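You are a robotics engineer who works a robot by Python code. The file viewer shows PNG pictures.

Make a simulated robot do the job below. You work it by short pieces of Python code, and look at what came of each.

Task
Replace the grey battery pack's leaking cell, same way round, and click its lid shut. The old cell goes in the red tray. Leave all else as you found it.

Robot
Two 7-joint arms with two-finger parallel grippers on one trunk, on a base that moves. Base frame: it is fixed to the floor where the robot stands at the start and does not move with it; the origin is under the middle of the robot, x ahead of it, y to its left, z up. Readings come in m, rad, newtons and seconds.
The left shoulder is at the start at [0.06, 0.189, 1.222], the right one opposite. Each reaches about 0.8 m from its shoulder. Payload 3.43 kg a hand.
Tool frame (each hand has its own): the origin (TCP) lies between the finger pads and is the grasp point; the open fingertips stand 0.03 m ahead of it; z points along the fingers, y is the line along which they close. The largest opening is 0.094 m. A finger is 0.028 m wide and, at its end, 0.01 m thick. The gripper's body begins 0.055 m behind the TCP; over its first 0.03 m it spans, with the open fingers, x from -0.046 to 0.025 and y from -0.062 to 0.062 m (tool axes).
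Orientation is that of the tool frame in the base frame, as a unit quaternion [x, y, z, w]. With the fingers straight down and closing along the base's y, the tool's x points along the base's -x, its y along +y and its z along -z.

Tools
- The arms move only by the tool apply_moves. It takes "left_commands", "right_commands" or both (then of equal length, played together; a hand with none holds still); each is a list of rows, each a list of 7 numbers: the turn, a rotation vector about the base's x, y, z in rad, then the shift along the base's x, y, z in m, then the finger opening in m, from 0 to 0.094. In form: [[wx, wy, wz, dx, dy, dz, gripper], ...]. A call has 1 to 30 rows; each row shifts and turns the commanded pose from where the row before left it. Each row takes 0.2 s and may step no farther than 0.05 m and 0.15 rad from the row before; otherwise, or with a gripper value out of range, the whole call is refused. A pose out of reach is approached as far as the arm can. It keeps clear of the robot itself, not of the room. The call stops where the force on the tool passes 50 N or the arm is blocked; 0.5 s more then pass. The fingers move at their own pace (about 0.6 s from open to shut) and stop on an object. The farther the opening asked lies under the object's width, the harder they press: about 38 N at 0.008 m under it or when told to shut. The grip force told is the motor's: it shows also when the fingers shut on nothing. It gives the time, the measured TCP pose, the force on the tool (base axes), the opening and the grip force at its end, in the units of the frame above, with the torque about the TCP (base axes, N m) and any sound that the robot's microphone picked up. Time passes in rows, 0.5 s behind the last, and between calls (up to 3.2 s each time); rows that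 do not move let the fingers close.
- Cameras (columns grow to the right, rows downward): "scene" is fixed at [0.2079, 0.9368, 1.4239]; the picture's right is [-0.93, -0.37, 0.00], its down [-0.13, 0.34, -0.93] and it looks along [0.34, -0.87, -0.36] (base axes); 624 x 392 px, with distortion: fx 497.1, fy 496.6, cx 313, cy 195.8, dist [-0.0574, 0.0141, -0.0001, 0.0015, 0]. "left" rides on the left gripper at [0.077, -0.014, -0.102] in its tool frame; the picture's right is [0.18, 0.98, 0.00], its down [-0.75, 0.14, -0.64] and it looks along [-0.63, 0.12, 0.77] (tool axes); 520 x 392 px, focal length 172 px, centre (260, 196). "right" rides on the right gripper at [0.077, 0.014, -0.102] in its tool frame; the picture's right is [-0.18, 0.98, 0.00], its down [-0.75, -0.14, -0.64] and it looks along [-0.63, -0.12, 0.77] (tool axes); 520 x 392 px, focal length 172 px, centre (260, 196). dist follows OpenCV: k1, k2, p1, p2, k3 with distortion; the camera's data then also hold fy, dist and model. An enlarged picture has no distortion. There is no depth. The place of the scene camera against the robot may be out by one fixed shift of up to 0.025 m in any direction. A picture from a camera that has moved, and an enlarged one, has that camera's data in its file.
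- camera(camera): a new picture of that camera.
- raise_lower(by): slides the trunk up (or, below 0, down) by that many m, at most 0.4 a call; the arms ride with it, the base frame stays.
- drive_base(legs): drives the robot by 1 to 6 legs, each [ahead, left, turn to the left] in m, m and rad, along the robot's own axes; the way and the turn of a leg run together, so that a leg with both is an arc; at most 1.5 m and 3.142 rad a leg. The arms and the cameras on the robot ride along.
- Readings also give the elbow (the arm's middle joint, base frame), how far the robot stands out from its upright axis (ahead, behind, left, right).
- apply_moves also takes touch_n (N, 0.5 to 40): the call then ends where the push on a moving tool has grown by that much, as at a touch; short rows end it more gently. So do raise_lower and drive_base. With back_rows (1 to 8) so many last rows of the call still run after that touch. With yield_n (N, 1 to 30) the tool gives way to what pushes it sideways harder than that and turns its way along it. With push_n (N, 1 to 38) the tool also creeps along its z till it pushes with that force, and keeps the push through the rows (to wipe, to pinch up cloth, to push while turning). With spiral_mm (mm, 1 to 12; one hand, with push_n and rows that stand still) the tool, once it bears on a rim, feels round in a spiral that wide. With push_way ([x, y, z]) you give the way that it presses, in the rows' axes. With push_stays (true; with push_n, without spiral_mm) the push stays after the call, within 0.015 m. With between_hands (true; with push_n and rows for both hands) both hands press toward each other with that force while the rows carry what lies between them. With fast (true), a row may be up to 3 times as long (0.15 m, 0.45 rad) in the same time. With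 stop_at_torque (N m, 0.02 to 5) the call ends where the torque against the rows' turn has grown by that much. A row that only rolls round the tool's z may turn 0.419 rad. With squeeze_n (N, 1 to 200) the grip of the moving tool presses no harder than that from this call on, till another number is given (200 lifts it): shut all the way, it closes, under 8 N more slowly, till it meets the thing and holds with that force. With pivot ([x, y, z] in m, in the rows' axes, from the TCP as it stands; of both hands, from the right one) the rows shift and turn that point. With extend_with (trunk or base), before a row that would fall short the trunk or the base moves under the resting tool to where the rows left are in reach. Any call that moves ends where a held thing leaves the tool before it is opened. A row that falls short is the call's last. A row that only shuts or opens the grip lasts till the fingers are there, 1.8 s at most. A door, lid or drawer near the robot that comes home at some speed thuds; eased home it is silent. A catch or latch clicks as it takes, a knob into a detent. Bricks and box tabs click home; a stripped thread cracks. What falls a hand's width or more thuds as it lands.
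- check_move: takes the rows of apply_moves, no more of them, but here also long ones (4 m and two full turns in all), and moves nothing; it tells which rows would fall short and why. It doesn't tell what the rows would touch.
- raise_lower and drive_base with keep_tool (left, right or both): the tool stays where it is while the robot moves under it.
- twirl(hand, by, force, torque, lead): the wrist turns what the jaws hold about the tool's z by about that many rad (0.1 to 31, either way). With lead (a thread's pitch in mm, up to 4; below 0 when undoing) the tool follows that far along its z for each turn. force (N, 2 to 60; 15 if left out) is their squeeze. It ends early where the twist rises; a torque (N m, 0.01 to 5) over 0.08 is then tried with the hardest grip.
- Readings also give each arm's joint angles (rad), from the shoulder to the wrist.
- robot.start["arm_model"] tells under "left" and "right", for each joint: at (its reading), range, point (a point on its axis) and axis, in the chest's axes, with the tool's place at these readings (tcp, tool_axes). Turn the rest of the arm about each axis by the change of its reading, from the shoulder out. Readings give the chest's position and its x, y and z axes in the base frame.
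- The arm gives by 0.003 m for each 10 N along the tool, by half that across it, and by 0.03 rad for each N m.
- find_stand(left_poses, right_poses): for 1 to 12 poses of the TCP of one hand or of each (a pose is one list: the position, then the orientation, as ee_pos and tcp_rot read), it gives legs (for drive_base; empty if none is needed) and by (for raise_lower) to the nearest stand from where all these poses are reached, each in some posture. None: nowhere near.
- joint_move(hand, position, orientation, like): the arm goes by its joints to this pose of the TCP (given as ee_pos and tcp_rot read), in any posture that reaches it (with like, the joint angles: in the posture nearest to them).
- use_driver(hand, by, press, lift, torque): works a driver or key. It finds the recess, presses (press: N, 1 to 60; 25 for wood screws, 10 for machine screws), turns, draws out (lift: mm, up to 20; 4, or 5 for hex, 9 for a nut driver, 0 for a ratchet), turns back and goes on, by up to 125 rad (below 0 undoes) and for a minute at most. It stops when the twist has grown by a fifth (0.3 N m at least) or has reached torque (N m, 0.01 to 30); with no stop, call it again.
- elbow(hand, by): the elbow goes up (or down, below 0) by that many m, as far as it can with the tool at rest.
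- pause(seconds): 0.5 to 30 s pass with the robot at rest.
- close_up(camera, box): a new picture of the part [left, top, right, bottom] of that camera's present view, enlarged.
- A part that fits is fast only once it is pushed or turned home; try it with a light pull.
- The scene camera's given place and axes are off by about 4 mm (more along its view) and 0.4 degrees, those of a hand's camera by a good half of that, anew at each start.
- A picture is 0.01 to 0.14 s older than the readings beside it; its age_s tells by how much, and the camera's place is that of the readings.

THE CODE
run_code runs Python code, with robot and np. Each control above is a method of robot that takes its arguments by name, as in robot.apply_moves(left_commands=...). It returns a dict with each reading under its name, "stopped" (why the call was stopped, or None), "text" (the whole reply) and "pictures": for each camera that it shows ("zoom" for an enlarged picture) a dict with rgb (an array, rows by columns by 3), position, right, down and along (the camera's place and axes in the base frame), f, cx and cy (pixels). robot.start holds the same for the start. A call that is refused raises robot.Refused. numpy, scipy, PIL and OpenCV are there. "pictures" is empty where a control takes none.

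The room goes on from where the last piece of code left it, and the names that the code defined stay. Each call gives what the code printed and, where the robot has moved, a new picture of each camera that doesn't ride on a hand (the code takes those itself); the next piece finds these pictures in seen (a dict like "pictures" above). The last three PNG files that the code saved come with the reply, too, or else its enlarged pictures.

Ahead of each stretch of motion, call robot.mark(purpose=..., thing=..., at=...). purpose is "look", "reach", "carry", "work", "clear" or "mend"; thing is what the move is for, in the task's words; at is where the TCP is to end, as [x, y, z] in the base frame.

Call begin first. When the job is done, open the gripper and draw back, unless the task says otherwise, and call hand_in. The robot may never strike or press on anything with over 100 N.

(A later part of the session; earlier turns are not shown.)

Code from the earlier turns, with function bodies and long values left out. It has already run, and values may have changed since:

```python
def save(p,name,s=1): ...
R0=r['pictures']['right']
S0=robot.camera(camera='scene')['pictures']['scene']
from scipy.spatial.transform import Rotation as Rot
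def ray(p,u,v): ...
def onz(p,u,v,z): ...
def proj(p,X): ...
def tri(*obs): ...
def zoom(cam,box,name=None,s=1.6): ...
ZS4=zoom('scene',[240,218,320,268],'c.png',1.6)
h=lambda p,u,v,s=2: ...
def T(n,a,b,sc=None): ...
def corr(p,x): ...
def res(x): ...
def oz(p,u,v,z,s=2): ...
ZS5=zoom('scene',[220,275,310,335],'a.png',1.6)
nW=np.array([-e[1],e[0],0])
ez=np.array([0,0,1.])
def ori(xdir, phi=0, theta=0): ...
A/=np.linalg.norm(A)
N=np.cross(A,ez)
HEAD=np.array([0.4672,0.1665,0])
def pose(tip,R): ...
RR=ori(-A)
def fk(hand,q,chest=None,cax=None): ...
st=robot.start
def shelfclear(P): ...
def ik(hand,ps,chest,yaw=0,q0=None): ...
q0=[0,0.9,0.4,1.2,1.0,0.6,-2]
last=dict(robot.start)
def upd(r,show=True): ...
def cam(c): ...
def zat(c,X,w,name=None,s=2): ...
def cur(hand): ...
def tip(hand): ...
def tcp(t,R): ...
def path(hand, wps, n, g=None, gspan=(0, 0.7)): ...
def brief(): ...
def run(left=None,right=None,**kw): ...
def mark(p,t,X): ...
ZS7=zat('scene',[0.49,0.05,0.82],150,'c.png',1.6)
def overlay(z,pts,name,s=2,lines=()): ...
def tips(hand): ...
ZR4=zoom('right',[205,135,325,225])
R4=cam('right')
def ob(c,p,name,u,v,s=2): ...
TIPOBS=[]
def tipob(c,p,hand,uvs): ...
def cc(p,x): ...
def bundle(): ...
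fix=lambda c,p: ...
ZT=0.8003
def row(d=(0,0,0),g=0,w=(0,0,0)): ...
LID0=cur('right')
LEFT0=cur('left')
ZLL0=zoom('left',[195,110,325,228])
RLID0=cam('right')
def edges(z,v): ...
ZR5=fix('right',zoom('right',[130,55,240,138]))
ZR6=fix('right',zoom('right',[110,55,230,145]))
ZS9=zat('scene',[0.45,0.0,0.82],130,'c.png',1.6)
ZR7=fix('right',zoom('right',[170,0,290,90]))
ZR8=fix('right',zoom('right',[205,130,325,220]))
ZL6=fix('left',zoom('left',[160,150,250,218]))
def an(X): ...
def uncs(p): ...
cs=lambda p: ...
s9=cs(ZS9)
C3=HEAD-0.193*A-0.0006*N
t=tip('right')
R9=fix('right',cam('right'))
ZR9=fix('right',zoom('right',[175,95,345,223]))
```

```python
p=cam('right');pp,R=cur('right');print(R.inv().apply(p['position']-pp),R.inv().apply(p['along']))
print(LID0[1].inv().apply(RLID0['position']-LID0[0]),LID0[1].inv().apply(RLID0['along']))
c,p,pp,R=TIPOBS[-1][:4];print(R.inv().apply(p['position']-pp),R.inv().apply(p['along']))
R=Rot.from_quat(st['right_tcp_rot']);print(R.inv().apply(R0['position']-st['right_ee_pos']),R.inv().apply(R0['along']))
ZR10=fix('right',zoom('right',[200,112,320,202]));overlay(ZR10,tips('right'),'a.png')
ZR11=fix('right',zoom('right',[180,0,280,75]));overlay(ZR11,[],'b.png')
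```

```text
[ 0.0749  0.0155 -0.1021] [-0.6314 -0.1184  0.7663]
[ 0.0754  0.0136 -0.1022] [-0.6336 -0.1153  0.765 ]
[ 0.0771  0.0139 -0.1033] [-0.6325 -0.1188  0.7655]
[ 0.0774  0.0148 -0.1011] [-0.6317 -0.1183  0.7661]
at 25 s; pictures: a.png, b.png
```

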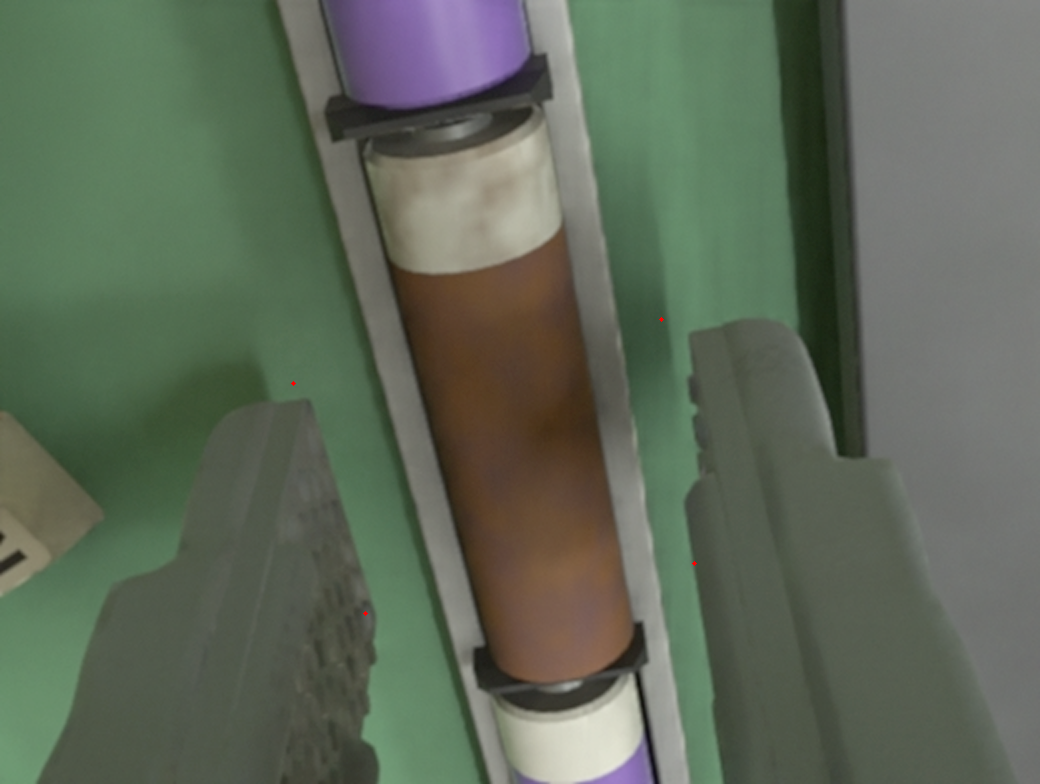

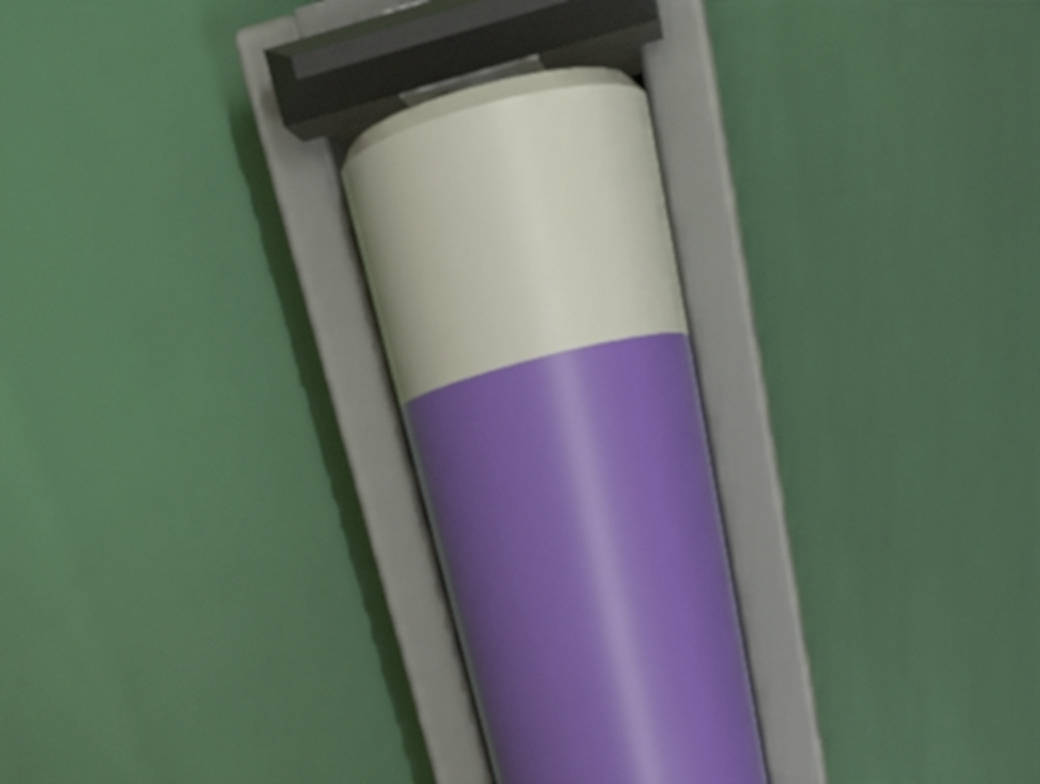

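```python
def mount(hand):
    s=1 if hand=='right' else -1
    r=np.array([-s*0.185,0.9827,0]);al=np.array([-0.6318,-s*0.1189,0.766]);r/=np.linalg.norm(r);al-=r*(al@r);al/=np.linalg.norm(al)
    return np.array([0.0767,s*0.0144,-0.102]),np.c_[r,np.cross(al,r),al]
def toolof(hand,p):
    o,M=mount(hand);R=Rot.from_matrix(np.c_[p['right'],p['down'],p['along']]@M.T)
    return np.array(p['position'])-R.apply(o),R
print([toolof('left',p)[0] for p in(ZLL0,cam('left'))],LEFT0[0],cur('left')[0])
print(toolof('right',cam('right'))[0],cur('right')[0],fk('right',last['right_joint angles'],last['chest position'],last['chest axes'])[0][-1], last['chest position'])
print(robot.camera(camera='right')['text'])
TIPOBS=[(c,p,*toolof(c,p),w,sx,sy,uv) for c,p,pp,R,w,sx,sy,uv in TIPOBS]
z=zoom('right',[200,112,320,202])
for (sx,sy),uv in {(1,1):(689,332),(1,-1):(309,398),(-1,-1):(376,622)}.items(): TIPOBS.append(('right',z,*toolof('right',z),last['right_width'],sx,sy,(np.array(uv)+.5)/2-.5))
z=zoom('right',[175,95,345,223]);ob('right',z,'M',137,488)
ob('right',cam('right'),'B',167,334);ob('scene',uncs(ZS7),'B',90,131,1.6)
CAL,PT,fun=bundle();print(CAL,np.sqrt(np.mean(fun**2)),abs(fun).max())
for n,X in PT.items():print(n,an(X))
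ZR10=fix('right',zoom('right',[200,112,320,202]));ZR11=fix('right',zoom('right',[180,0,280,75]))
pp,R=toolof('right',cam('right'));print('tip',an(pp+0.03*R.apply([0,0,1])),(R*RR.inv()).as_rotvec())
for z in(0.808,0.810):
    print(z,[an(oz(ZR10,*uv,z))[:2] for uv in[(332,141),(553,97),(479,688),(648,661),(278,0),(566,0),(487,783),(691,783)]],[an(oz(ZR11,*uv,z))[:2] for uv in[(235,33),(703,0)]])
```

```text
[array([0.4629, 0.1818, 0.838 ]), array([0.465 , 0.1844, 0.8369])] [0.465  0.1824 0.8377] [0.4653 0.1824 0.8371]
[ 0.4986 -0.0233  0.8584] [ 0.5    -0.0248  0.8583] [ 0.4967 -0.0243  0.8604] [0.0703, 0.0006, 1.0451]
taken
[ 0.0014  0.0001  0.0028  0.0046 -0.0017 -0.0004  0.0005 -0.     -0.0015  0.0003 -0.0025 -0.0034 -0.0027  0.0026 -0.0061 -0.0012 -0.0014  0.0012
 -0.0004  0.0007] 0.6244311591747954 2.264265719914545
A [0.1365 0.0639 0.8102]
B [-0.2164  0.1738  0.8109]
E [0.0287 0.0697 0.8105]
G [0.0884 0.1179 0.8104]
M [-0.1858  0.0664  0.811 ]
P [0.0877 0.178  0.8105]
Q [-0.3162  0.0765  0.812 ]
R [0.1084 0.0061 0.8104]
eft [-0.2987  0.0124  0.824 ]
enb [-0.2991 -0.0133  0.8   ]
enm [-0.2992 -0.0137  0.8104]
ent [-0.2987 -0.0136  0.8237]
hfb1 [0.0164 0.017  0.7983]
hft0 [-0.0163  0.0167  0.822 ]
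hft1 [0.0182 0.0171 0.8221]
hnb0 [-0.0162 -0.0179  0.8003]
hnb1 [ 0.0184 -0.0179  0.8007]
hnt0 [-0.0164 -0.0178  0.8219]
hnt1 [ 0.0182 -0.0175  0.822 ]
lft [-0.0182  0.0128  0.8229]
lnt [-0.0178 -0.0137  0.8224]
tip [-0.1923 -0.0016  0.8284] [ 0.002   0.003  -0.0041]
0.808 [array([-0.2232,  0.0118]), array([-0.2232, -0.0108]), array([-0.1515,  0.0117]), array([-0.1517, -0.0106]), array([-0.2368,  0.0133]), array([-0.2317, -0.0136]), array([-0.1348,  0.0141]), array([-0.1295, -0.0136])] [array([-0.2981,  0.0132]), array([-0.2943, -0.0136])]
0.81 [array([-0.2238,  0.0114]), array([-0.2238, -0.0109]), array([-0.153 ,  0.0114]), array([-0.1533, -0.0107]), array([-0.2373,  0.0129]), array([-0.2322, -0.0136]), array([-0.1366,  0.0137]), array([-0.1314, -0.0137])] [array([-0.2978,  0.0128]), array([-0.294 , -0.0137])]
at 25 s; pictures: 094_zoom.png, 096_zoom.png, 097_zoom.png
```

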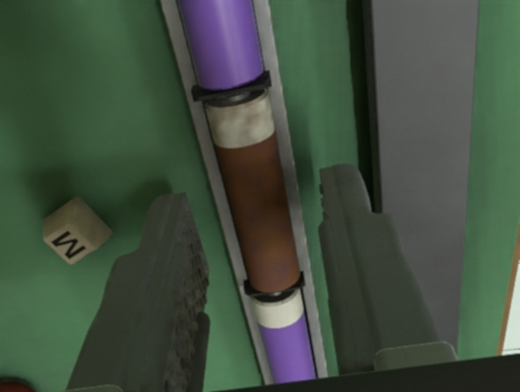

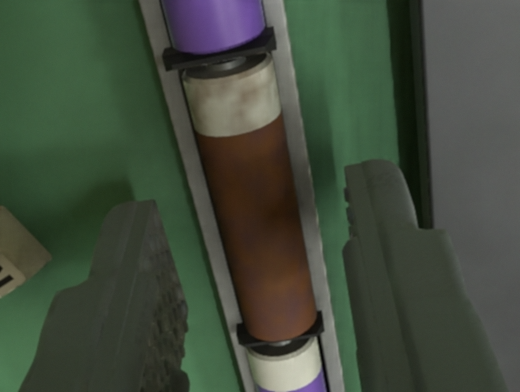

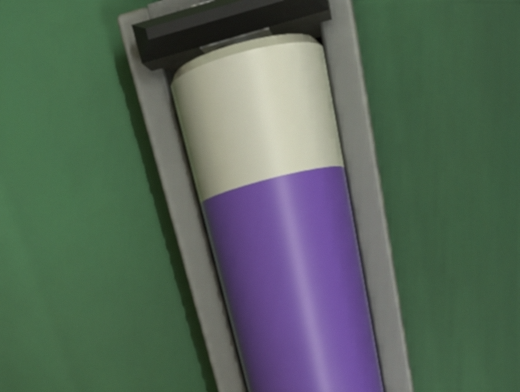

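```python
d=0.0013*A+0.0016*N
run(right=[row(d/2-0.002*ez,0.022,(0,0,0.002))]*2+[row(-0.004*ez,0.022)]*2+[row(-0.0012*ez,0.022)]*8,touch_n=3)
ZR12=fix('right',zoom('right',[200,122,320,212]));overlay(ZR12,[],'a.png')
print(an(tip('right')))
```

```text
t 27.7 stopped stopped in row 12 (right hand): the force on the tool changed by as much as was asked; the commanded pose now lies on the row's line, as far along as the tool got ["right joints allow a turn about the tool's z of: [4.189, -1.571]", "stopped in row 12 (right hand): the force on the tool changed by as much as was asked; the commanded pose now lies on the row's line, as far along as the tool got"]
  left tip [0.4677 0.1684 0.8106] F [0.0, 0.1, 0.1] M [0.09, -0.01, 0.0] w 0.0338 g 38.3 q [0.269, 0.241, 0.77, 1.723, 0.874, 0.656, -2.442]
  right tip [ 0.4997 -0.0209  0.8105] F [-0.1, 1.0, 0.2] M [0.03, -0.05, 0.02] w 0.022 g 0.1 q [-0.422, 0.517, 0.398, 1.641, 0.003, 0.583, -1.325]
[-0.1902 -0.      0.8105]
at 28 s; pictures: scene, a.png
```

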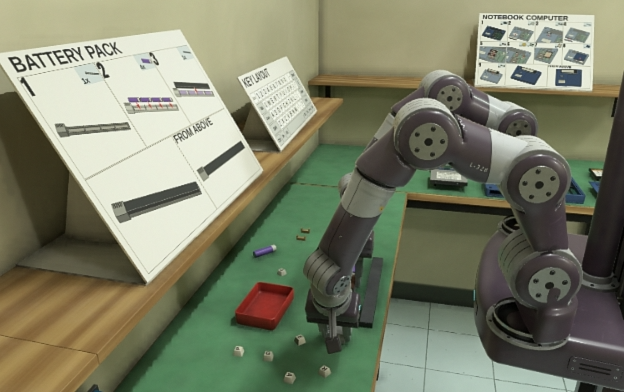

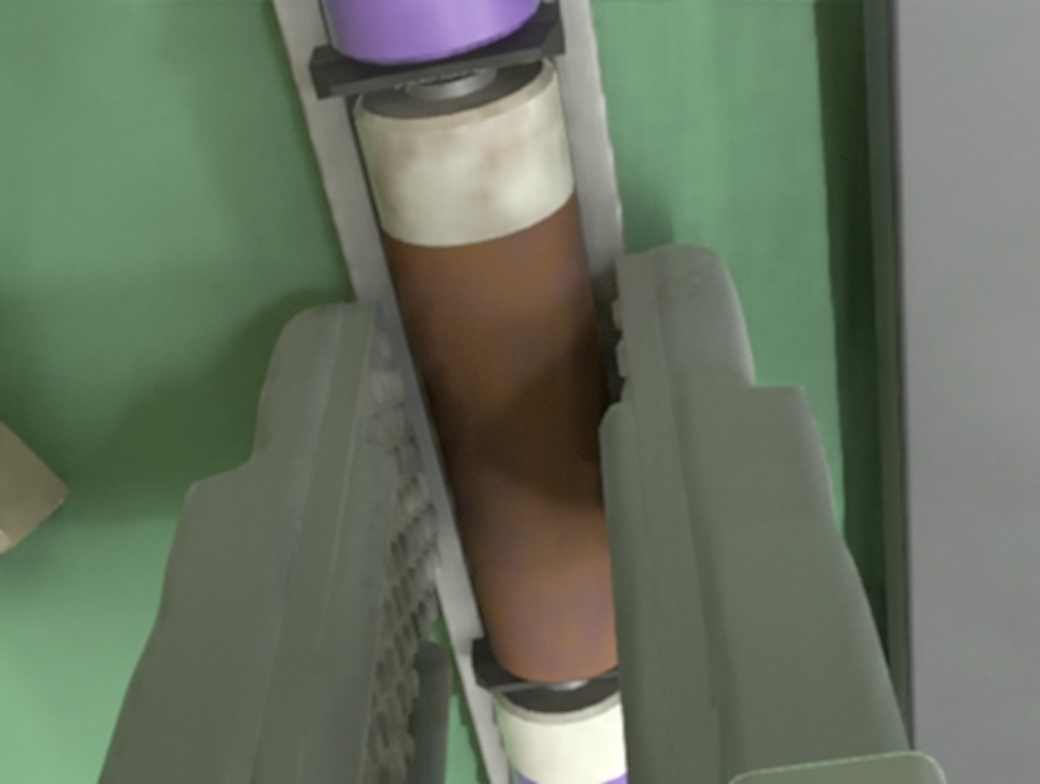

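```python
BAYraw=zoom('right',[200,122,320,212]);BAYtip=[tip('right'),toolof('right',BAYraw)[0]-0.03*ez]
mark('work','leaking cell',cur('right')[0]+0.015*ez)
run([row((0,0,-0.0015),0)]*4+[row(g=0)]*2,[row(g=0)]*6)
BAYtip+=[tip('right'),toolof('right',cam('right'))[0]-0.03*ez];print([an(t) for t in BAYtip])
ZR13=fix('right',zoom('right',[200,122,320,212]));overlay(ZR13,[],'a.png')
if last['right_width']>0.015:
    run(right=[row(0.001*ez,0)]*4+[row(g=0)]*2)
    overlay(zoom('right',[200,122,320,212]),[],'b.png')
```

```text
t 29.7 stopped None ["left joints allow a turn about the tool's z of: [0.698, -5.585]", "right joints allow a turn about the tool's z of: [4.189, -1.571]"]
  left tip [0.4677 0.1685 0.8106] F [-1.1, -0.9, 17.7] M [0.04, 0.11, -0.07] w 0.0338 g 37.5 q [0.271, 0.248, 0.77, 1.716, 0.873, 0.66, -2.44]
  right tip [ 0.4994 -0.0205  0.8106] F [0.3, -1.4, 2.2] M [-0.05, 0.03, 0.03] w 0.0166 g 38.1 q [-0.424, 0.522, 0.396, 1.634, 0.002, 0.588, -1.321]
[array([-0.1902, -0.    ,  0.8105]), array([-0.1907, -0.0003,  0.8098]), array([-0.1898, -0.0003,  0.8106]), array([-0.1903, -0.0005,  0.8099])]
t 31.0 stopped None ["right joints allow a turn about the tool's z of: [4.189, -1.571]"]
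  left tip [0.4677 0.1685 0.8106] F [-1.4, -1.5, 16.6] M [-0.06, 0.06, -0.03] w 0.0338 g 38.0 q [0.272, 0.248, 0.77, 1.716, 0.874, 0.661, -2.443]
  right tip [ 0.5004 -0.0204  0.813 ] F [0.5, 0.2, -0.9] M [0.0, -0.02, 0.02] w 0.0166 g 38.5 q [-0.422, 0.518, 0.393, 1.634, 0.003, 0.597, -1.323]
at 31 s; pictures: scene, a.png, b.png
```

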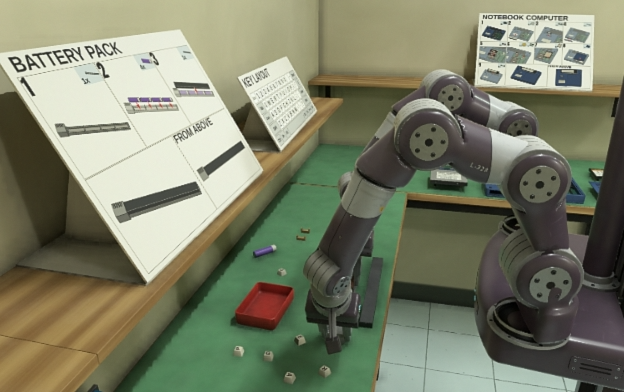

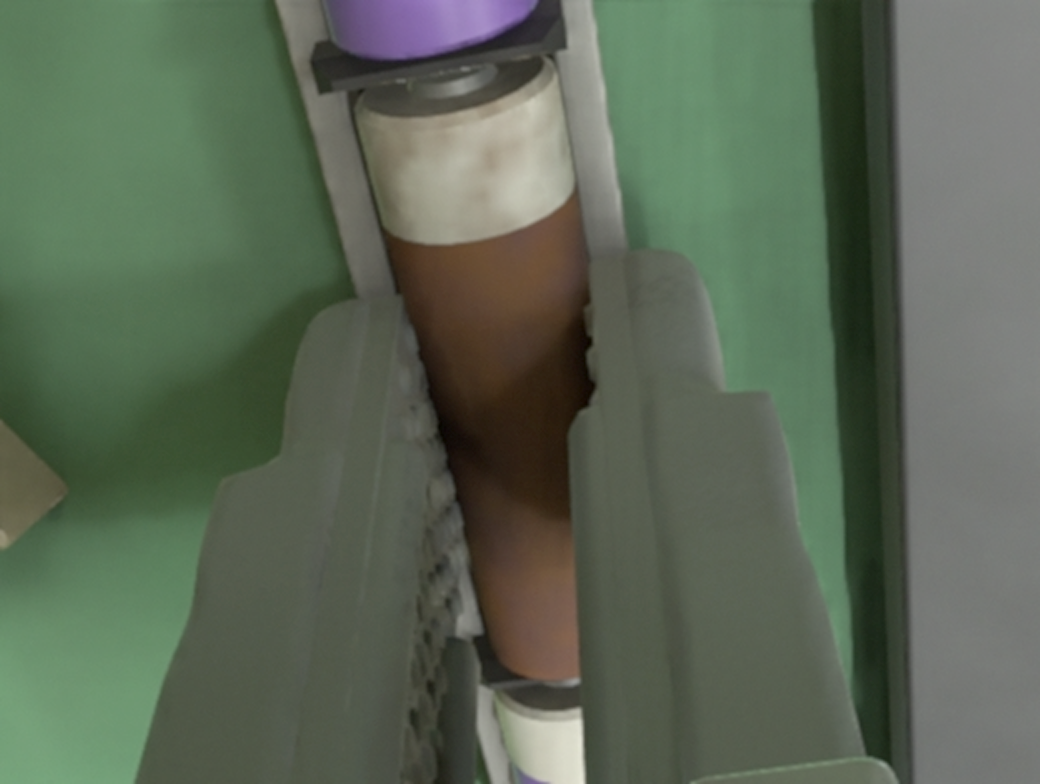

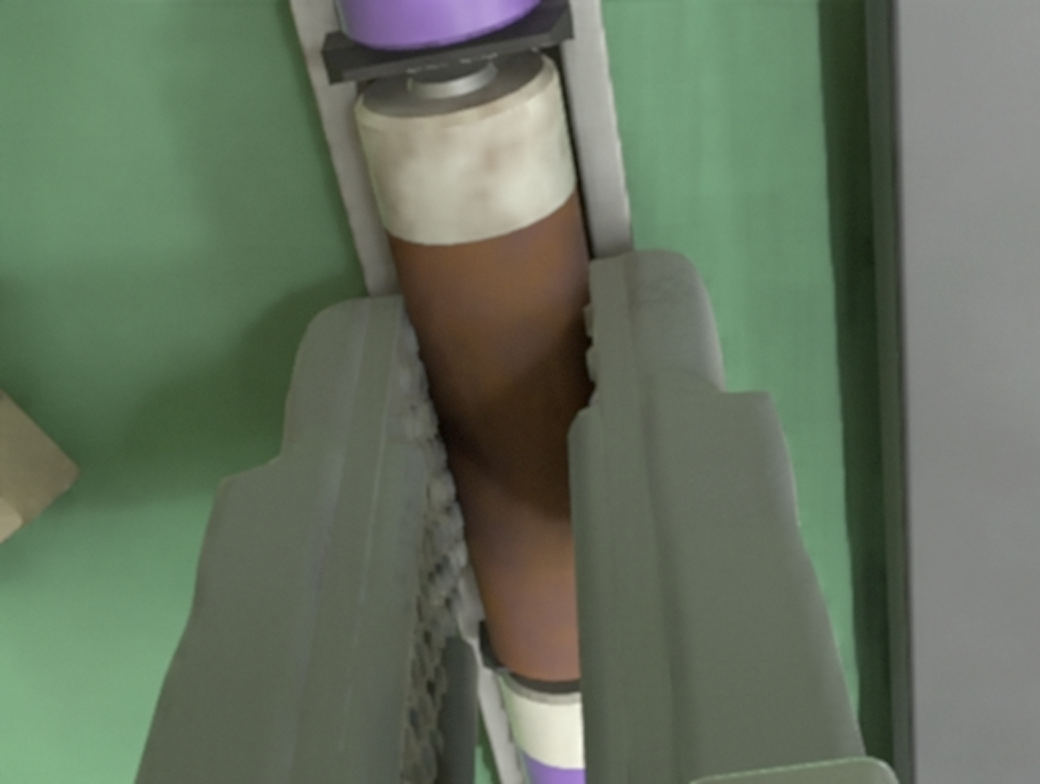

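```python
r4=fix('right',R4)
print([an(oz(r4,*uv,0.828)) for uv in[(66,284),(277,254),(368,450),(236,461)]])
s5=cs(ZS5)
tc=[oz(s5,*uv,0.828,1.6) for uv in[(592,462),(183,388),(799,124),(428,64)]];print([an(x) for x in tc]);print(an(oz(s5,590,572,ZT,1.6)))
TR=np.mean(tc,0);TR[2]=0;print(TR,an(TR))
RT=ori(-A,0,25);TP=TR+0.006*N-0.005*A
mark('carry','old cell to the red tray',tcp(TP+0.812*ez,RT))
run(right=[row(0.004*ez,0),row(0.007*ez,0),row(0.01*ez,0),row(0.009*ez,0)])
overlay(zoom('right',[190,100,330,205]),[],'a.png')
rr=path('right',[(tip('right')*0.5+0.5*(TP+0.875*ez),ori(-A,0,17)),(TP-0.016*N+0.848*ez,RT),(TP-0.004*N+0.825*ez,RT)],14)
print(robot.check_move(right_commands=rr)['text'])
def sim(hand,rows):
    p,R=cur(hand);q=last[hand+'_joint angles'];out=[]
    for r in rows:
        p=p+r[3:6];R=Rot.from_rotvec(r[:3])*R
        q,e,P=ik(hand,np.r_[p,R.as_quat()],last['chest position'],0,q);out.append((round(float(e),2),round(float(shelfclear(P)),3)))
    print(out,q)
sim('right',rr)
```

```text
[array([-0.1251,  0.2075,  0.828 ]), array([-0.1191,  0.1013,  0.828 ]), array([0.0102, 0.1223, 0.828 ]), array([0.0042, 0.22  , 0.828 ])]
[array([0.0089, 0.1281, 0.828 ]), array([0.0017, 0.2154, 0.828 ]), array([-0.1195,  0.1181,  0.828 ]), array([-0.1269,  0.2054,  0.828 ])]
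[0.0069 0.1299 0.8003]
[0.6416 0.1369 0.    ] [-0.059   0.1667  0.    ]
t 32.3 stopped None ["right joints allow a turn about the tool's z of: [4.189, -1.571]"]
  left tip [0.4677 0.1686 0.8106] F [-1.6, -1.3, 16.7] M [-0.06, 0.12, -0.05] w 0.0338 g 37.6 q [0.272, 0.248, 0.77, 1.716, 0.874, 0.661, -2.443]
  right tip [ 0.4999 -0.0213  0.8439] F [-0.6, -1.1, -1.0] M [-0.05, -0.04, 0.01] w 0.0166 g 38.3 q [-0.421, 0.463, 0.363, 1.646, 0.003, 0.668, -1.325]
every row is in reach
[(0.0, 0.095), (0.0, 0.095), (0.0, 0.094), (0.0, 0.092), (0.0, 0.089), (0.0, 0.085), (0.0, 0.079), (0.0, 0.073), (0.0, 0.067), (0.0, 0.062), (0.0, 0.056), (0.0, 0.05), (0.0, 0.049), (0.0, 0.053)] [-0.6299  0.9045  0.2458  1.0854 -0.3703  0.5417 -0.8293]
at 32 s; pictures: scene, a.png
```

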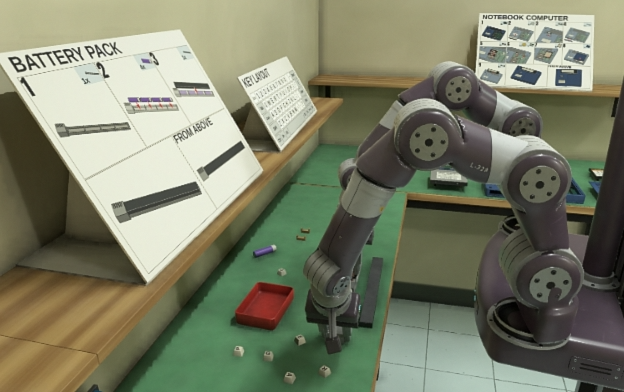

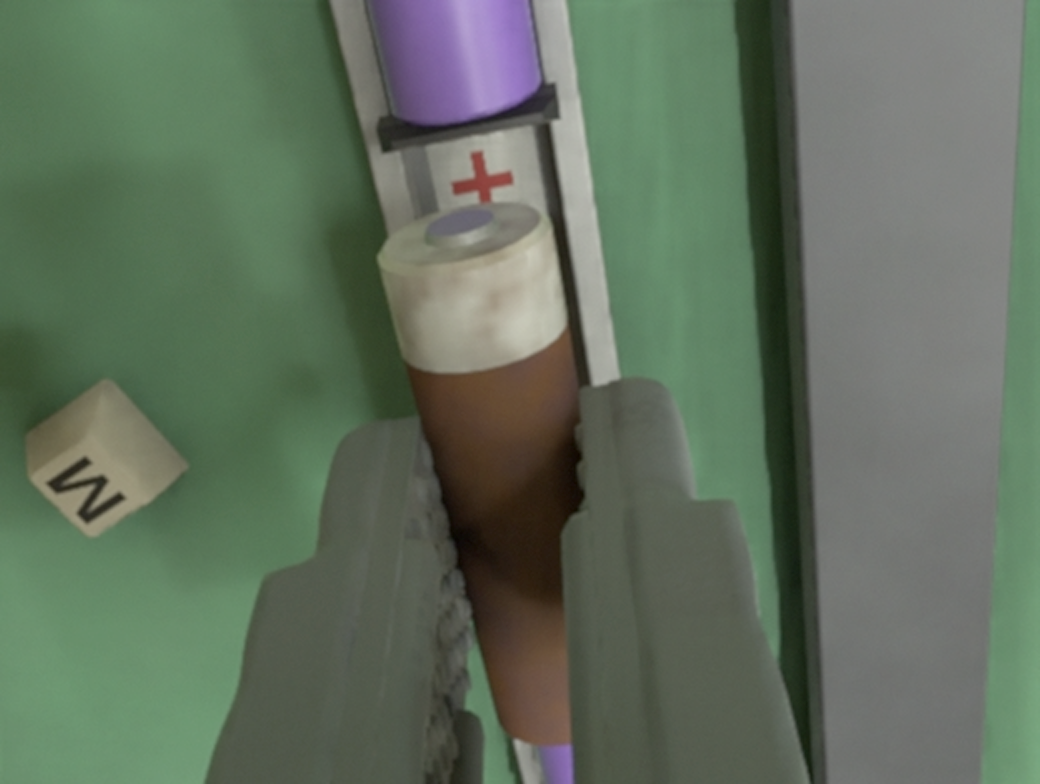

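```python
OLDraw=zoom('right',[190,100,330,205])
rr=path('right',[(tip('right')*0.5+0.5*(TP+0.875*ez),ori(-A,0,17)),(TP-0.010*N+0.845*ez,RT)],12)
run(right=rr)
R14=fix('right',cam('right'));overlay(R14,[TP+0.803*ez]+tc,'a.png')
zat('scene',[0.62,0.12,0.93],330,'b.png',1.6)
```

```text
t 35.2 stopped None ["right joints allow a turn about the tool's z of: [3.84, -2.094]"]
  left tip [0.4678 0.1687 0.8106] F [-1.8, -2.6, 17.1] M [-0.1, 0.09, -0.03] w 0.0338 g 37.8 q [0.272, 0.248, 0.771, 1.716, 0.874, 0.661, -2.443]
  right tip [0.638  0.1308 0.8458] F [0.4, 0.1, 0.0] M [-0.01, 0.01, 0.02] w 0.0166 g 37.8 q [-0.637, 0.833, 0.257, 1.133, -0.379, 0.557, -0.813]
at 35 s; pictures: scene, a.png, b.png
```

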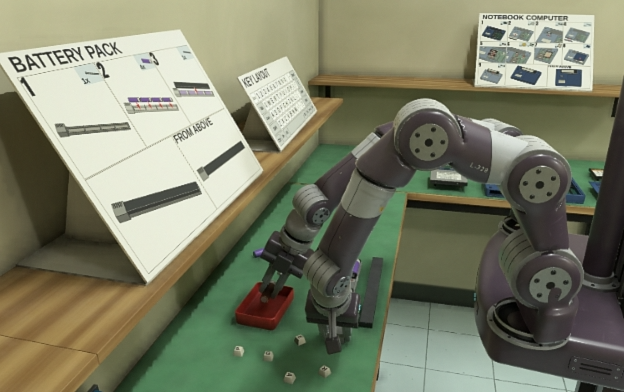

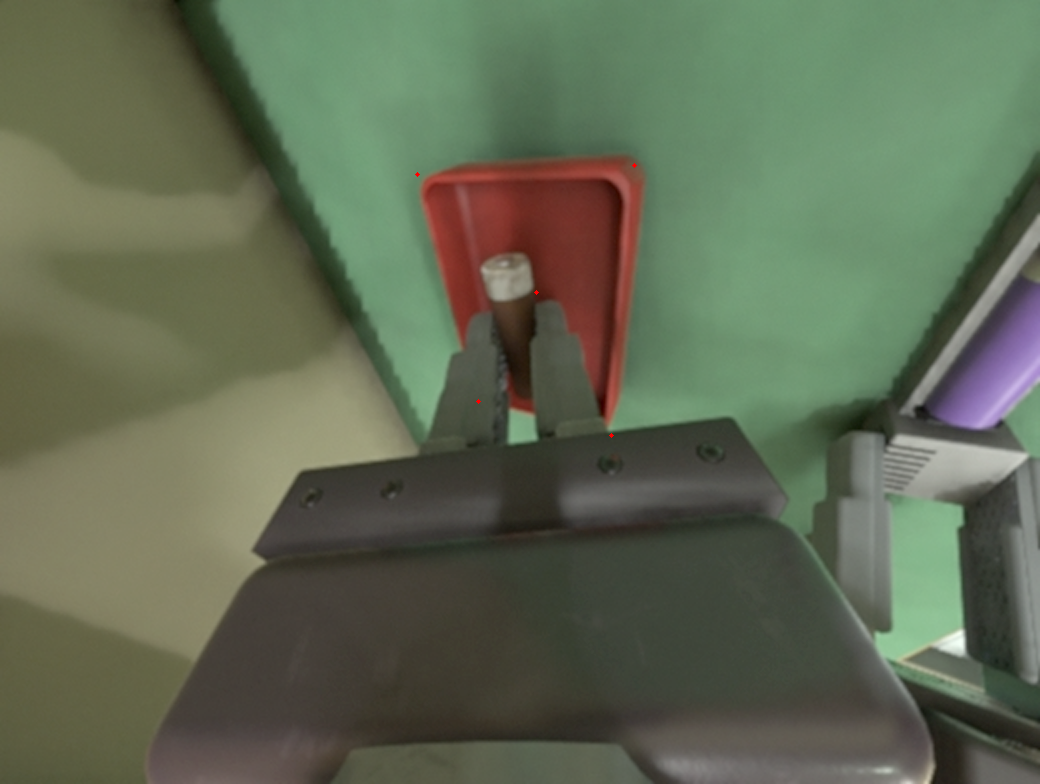

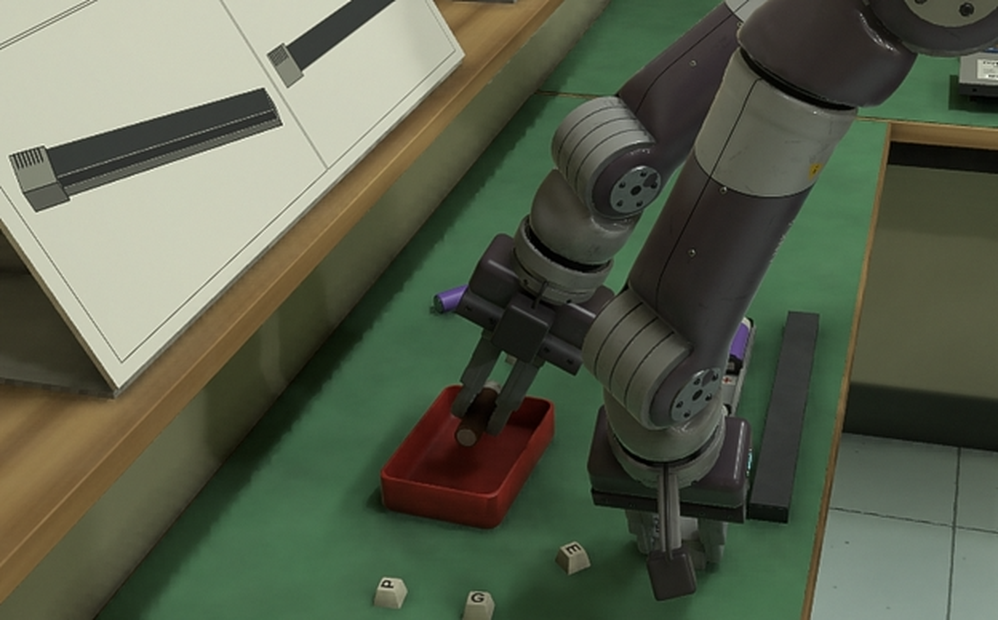

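```python
run(right=[row(0.0028*N-0.007*ez,0)]*4)
run(right=[row(-0.0015*ez,0)]*7,touch_n=3)
print(an(tip('right')))
zat('scene',[0.64,0.13,0.83],100,'b.png',1.6)
```

```text
t 36.6 stopped None ["right joints allow a turn about the tool's z of: [3.84, -2.094]"]
  left tip [0.4679 0.1688 0.8106] F [-0.7, -1.7, 16.6] M [-0.07, 0.05, -0.05] w 0.0338 g 38.2 q [0.272, 0.248, 0.77, 1.716, 0.874, 0.661, -2.443]
  right tip [0.6497 0.1338 0.8173] F [0.0, 0.2, -1.1] M [0.03, 0.03, -0.01] w 0.0166 g 37.7 q [-0.627, 0.922, 0.251, 1.068, -0.384, 0.536, -0.815]
t 38.3 stopped stopped in row 6 (right hand): the force on the tool changed by as much as was asked; the commanded pose now lies on the row's line, as far along as the tool got ["right joints allow a turn about the tool's z of: [3.84, -2.094]", "stopped in row 6 (right hand): the force on the tool changed by as much as was asked; the commanded pose now lies on the row's line, as far along as the tool got"]
  left tip [0.4687 0.1695 0.8113] F [0.8, -0.7, 0.7] M [-0.03, 0.0, -0.01] w 0.0338 g 37.5 q [0.271, 0.243, 0.77, 1.719, 0.871, 0.658, -2.438]
  right tip [0.6491 0.1343 0.8112] F [0.5, -0.1, -1.2] M [0.0, 0.0, -0.01] w 0.0166 g 38.1 q [-0.63, 0.923, 0.257, 1.068, -0.393, 0.529, -0.805]
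[-0.0628  0.1737  0.8112]
at 38 s; pictures: scene, b.png
```

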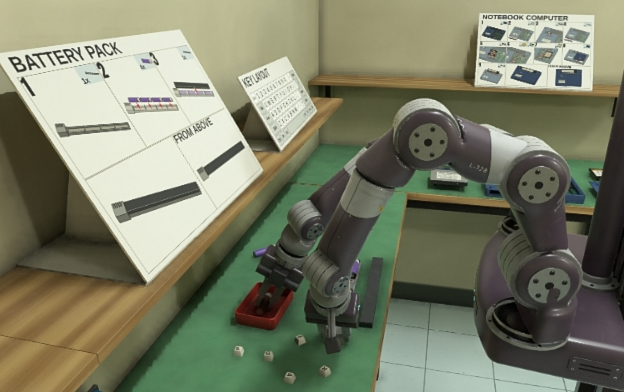

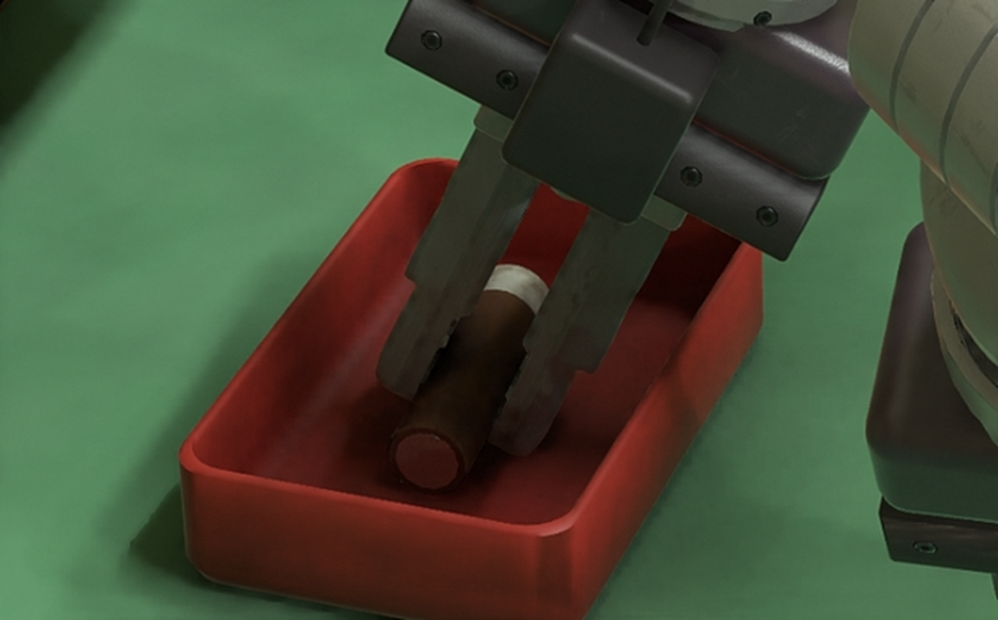

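```python
s4=cs(ZS4);e0=oz(s4,181,452,0.8094,1.6);e1=oz(s4,436,370,0.8094,1.6);print(e0,e1,np.linalg.norm(e1-e0))
CM=(e0+e1)/2;CX=(e1-e0)/np.linalg.norm(e1-e0);PHI=41
RC=ori(CX,PHI,4)
def gtip(CM,CX,R,d=0.005): return CM+0.001*CX-d*ez-0.014*R.apply([1,0,0])
G=gtip(CM,CX,RC);print(G)
mark('clear','old cell',tcp(tip('right')-0.04*RT.apply(ez),RT))
run(right=[row(0.0012*ez,0.024),row(g=0.024),row(g=0.024)])
t=tip('right')
rr=path('right',[(t-0.042*RT.apply(ez),RT),([0.645,0.02,0.868],ori([-0.05,-1],18,20)),([0.68,-0.10,0.856],ori([-0.4,-0.9],36,9)),(G+0.055*CX+0.03*ez,RC)],18)
print(robot.check_move(right_commands=rr)['text']);sim('right',rr)
for nm,X in(('pre',G+0.02*CX+0.018*ez),('grasp',G)):
    q,e,P=ik('right',np.array(pose(X,RC)),last['chest position'],0,q0);print(nm,q,e,shelfclear(P))
```

```text
[ 0.7771 -0.066   0.8094] [ 0.7435 -0.1195  0.8094] 0.0631459949590741
[ 0.7648 -0.0843  0.8136]
t 38.9 stopped None ["right joints allow a turn about the tool's z of: [3.84, -2.094]"]
  left tip [0.4685 0.1694 0.8113] F [0.4, -0.1, 0.0] M [0.04, 0.02, 0.01] w 0.0338 g 38.2 q [0.271, 0.244, 0.77, 1.719, 0.871, 0.658, -2.438]
  right tip [0.6489 0.1338 0.8139] F [-0.6, 0.4, 1.2] M [0.06, 0.07, 0.01] w 0.024 g 0.0 q [-0.628, 0.925, 0.253, 1.066, -0.386, 0.534, -0.812]
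every row is in reach
[(0.0, 0.052), (0.0, 0.05), (0.0, 0.048), (0.0, 0.046), (0.0, 0.042), (0.0, 0.039), (0.0, 0.036), (0.0, 0.035), (0.0, 0.036), (0.0, 0.037), (0.0, 0.04), (0.0, 0.042), (0.0, 0.044), (0.0, 0.045), (0.0, 0.043), (0.0, 0.04), (0.0, 0.038), (0.0, 0.037)] [ 0.1278  0.8716  0.4005  0.972   0.9753  0.7639 -1.8512]
pre [ 0.0681  1.0228  0.2245  0.9823  0.9709  0.7332 -1.7948] 0.0006509481443101328 0.03252041300475778
grasp [ 0.0356  1.1128  0.1911  0.9102  0.9597  0.7208 -1.7535] 0.0008841044377398204 0.04016865244747019
at 39 s; pictures: scene
```

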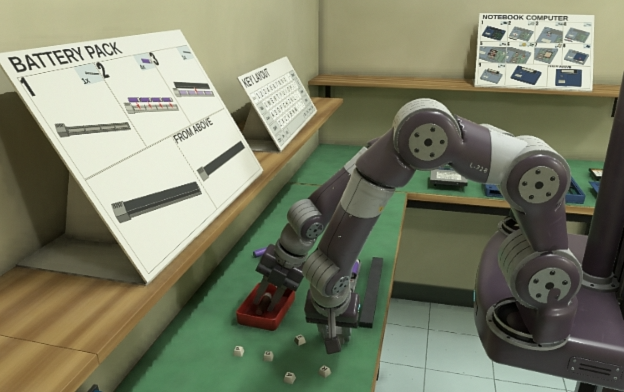

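```python
mark('reach','new cell',tcp(G,RC))
t=tip('right')
rr=path('right',[(t-0.042*RT.apply(ez),RT),([0.635,0.02,0.866],ori([-0.05,-1],18,20)),([0.695,-0.125,0.85],RC)],17,0.036,(0.4,1))
sim('right',rr)
run(right=rr)
R15=fix('right',cam('right'))
def shelfpt(dep,y,z): return np.array([(dep-nW[1]*y)/nW[0],y,z])
overlay(R15,[e0,e1]+[shelfpt(0.626,y,1.10) for y in np.arange(0,1.5,0.05)]+[shelfpt(0.832,y,1.10) for y in np.arange(-0.2,1.5,0.05)],'a.png')
ZR15=fix('right',zat('right',CM,120));overlay(ZR15,[e0,e1],'b.png')
zat('scene',[0.68,0.0,0.88],240,'c.png',1.6)
```

```text
[(0.0, 0.052), (0.0, 0.05), (0.0, 0.048), (0.0, 0.047), (0.0, 0.045), (0.0, 0.044), (0.0, 0.044), (0.0, 0.046), (0.0, 0.047), (0.0, 0.048), (0.0, 0.047), (0.0, 0.048), (0.0, 0.048), (0.0, 0.05), (0.0, 0.052), (0.0, 0.054), (0.0, 0.056)] [ 0.1264  0.6642  0.56    1.1272  1.077   0.7074 -1.987 ]
t 43.3 stopped None ["right joints allow a turn about the tool's z of: [5.061, -1.047]"]
  left tip [0.4683 0.1686 0.811 ] F [0.2, -0.2, 0.1] M [0.03, -0.02, 0.0] w 0.0338 g 37.9 q [0.272, 0.244, 0.77, 1.719, 0.873, 0.66, -2.44]
  right tip [ 0.6959 -0.1247  0.8485] F [-0.8, -0.1, 1.0] M [0.01, 0.02, 0.04] w 0.036 g 0.1 q [0.127, 0.675, 0.518, 1.171, 1.096, 0.7, -2.014]
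at 43 s; pictures: scene, a.png, b.png, c.png
```

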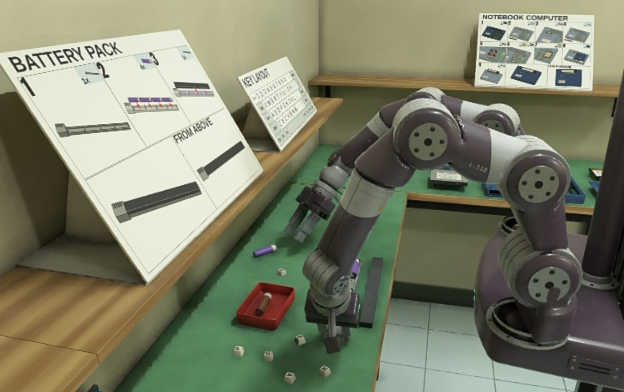

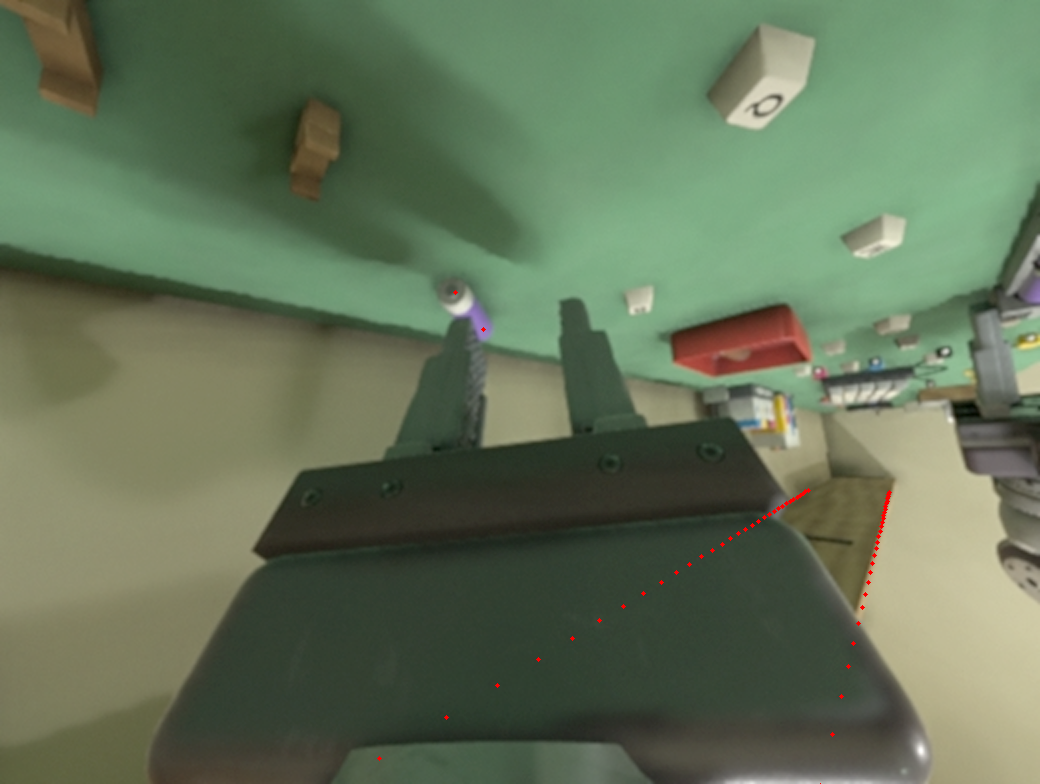

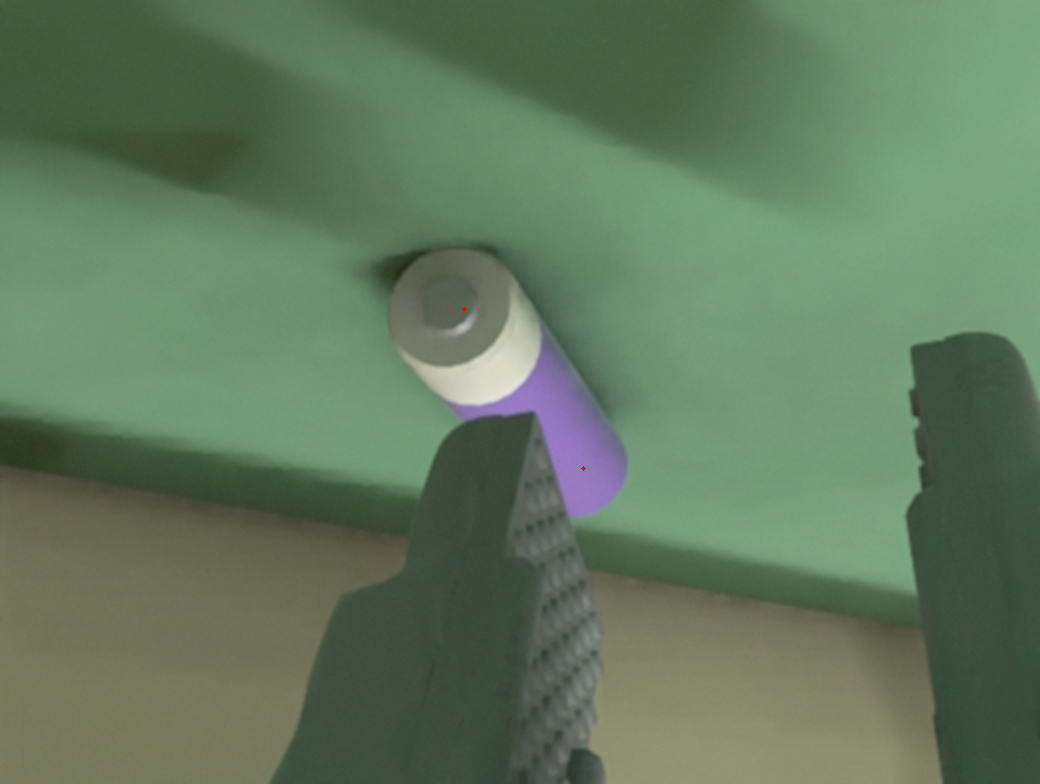

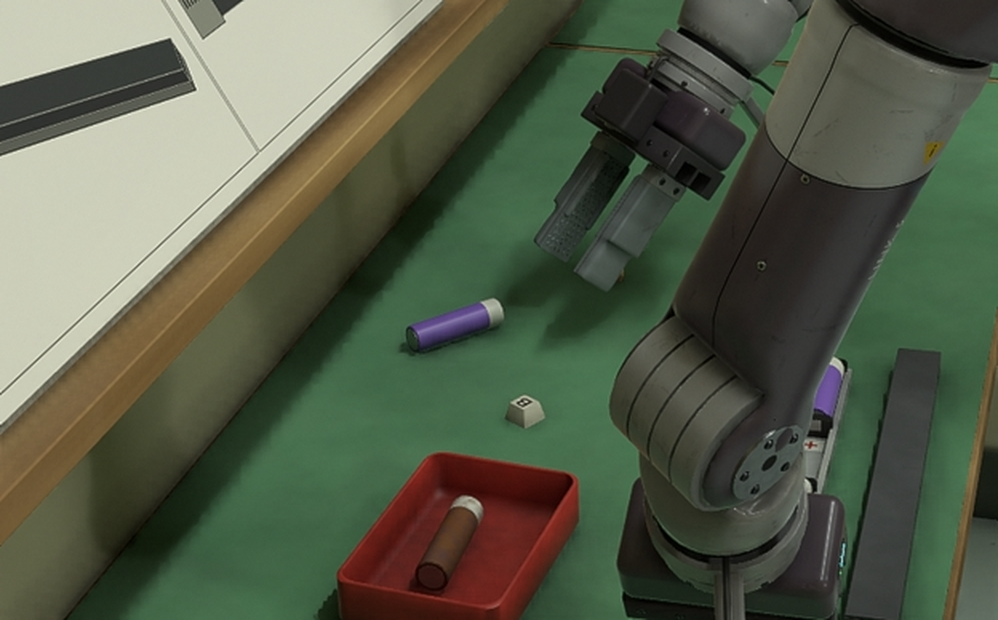

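```python
e1n,e=tri(h(ZR15,450,308),h(s4,438,369,1.6));print(e1n,e,oz(ZR15,450,308,0.8094))
e0n,e=tri(h(ZR15,579,468),h(s4,181,452,1.6));print(e0n,e,oz(ZR15,579,468,0.8094))
e1=oz(ZR15,450,308,0.8094);e0=oz(ZR15,579,468,0.8094)
CM=(e0+e1+e0n+e1n)/4;CM[2]=0.8094;CX=(e1-e0)/np.linalg.norm(e1-e0);print(CM,CX,np.linalg.norm(e1-e0))
RC=ori(CX,PHI,3);G=gtip(CM,CX,RC)
rr=path('right',[(G+0.016*CX+0.018*ez,RC)],8)
sim('right',rr)
run(right=rr)
NEWraw=zoom('right',[190,85,330,190]);ZR16=fix('right',NEWraw);overlay(ZR16,[e0,e1],'a.png')
zat('scene',[0.72,-0.1,0.88],200,'c.png',1.6)
```

```text
[ 0.744  -0.121   0.8092] [0.0004, 0.0004] [ 0.7446 -0.1208  0.8094]
[ 0.7774 -0.0664  0.8093] [0.0002, 0.0002] [ 0.7776 -0.0664  0.8094]
[ 0.7609 -0.0937  0.8094] [-0.5185 -0.8551  0.    ] 0.0636265419930375
[(0.0, 0.054), (0.0, 0.05), (0.0, 0.045), (0.0, 0.041), (0.0, 0.037), (0.0, 0.034), (0.0, 0.032), (0.0, 0.031)] [ 0.0711  1.0288  0.2848  0.8622  0.9196  0.7905 -1.7309]
t 45.2 stopped None ["right joints allow a turn about the tool's z of: [4.712, -1.396]"]
  left tip [0.4683 0.1687 0.811 ] F [0.0, 0.1, -0.4] M [0.0, 0.04, 0.0] w 0.0338 g 38.2 q [0.272, 0.243, 0.77, 1.719, 0.873, 0.66, -2.442]
  right tip [ 0.7565 -0.1     0.8316] F [-0.8, 0.4, -0.2] M [-0.01, 0.0, -0.01] w 0.036 g 0.1 q [0.072, 0.998, 0.307, 0.883, 0.932, 0.771, -1.742]
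at 45 s; pictures: scene, a.png, c.png
```

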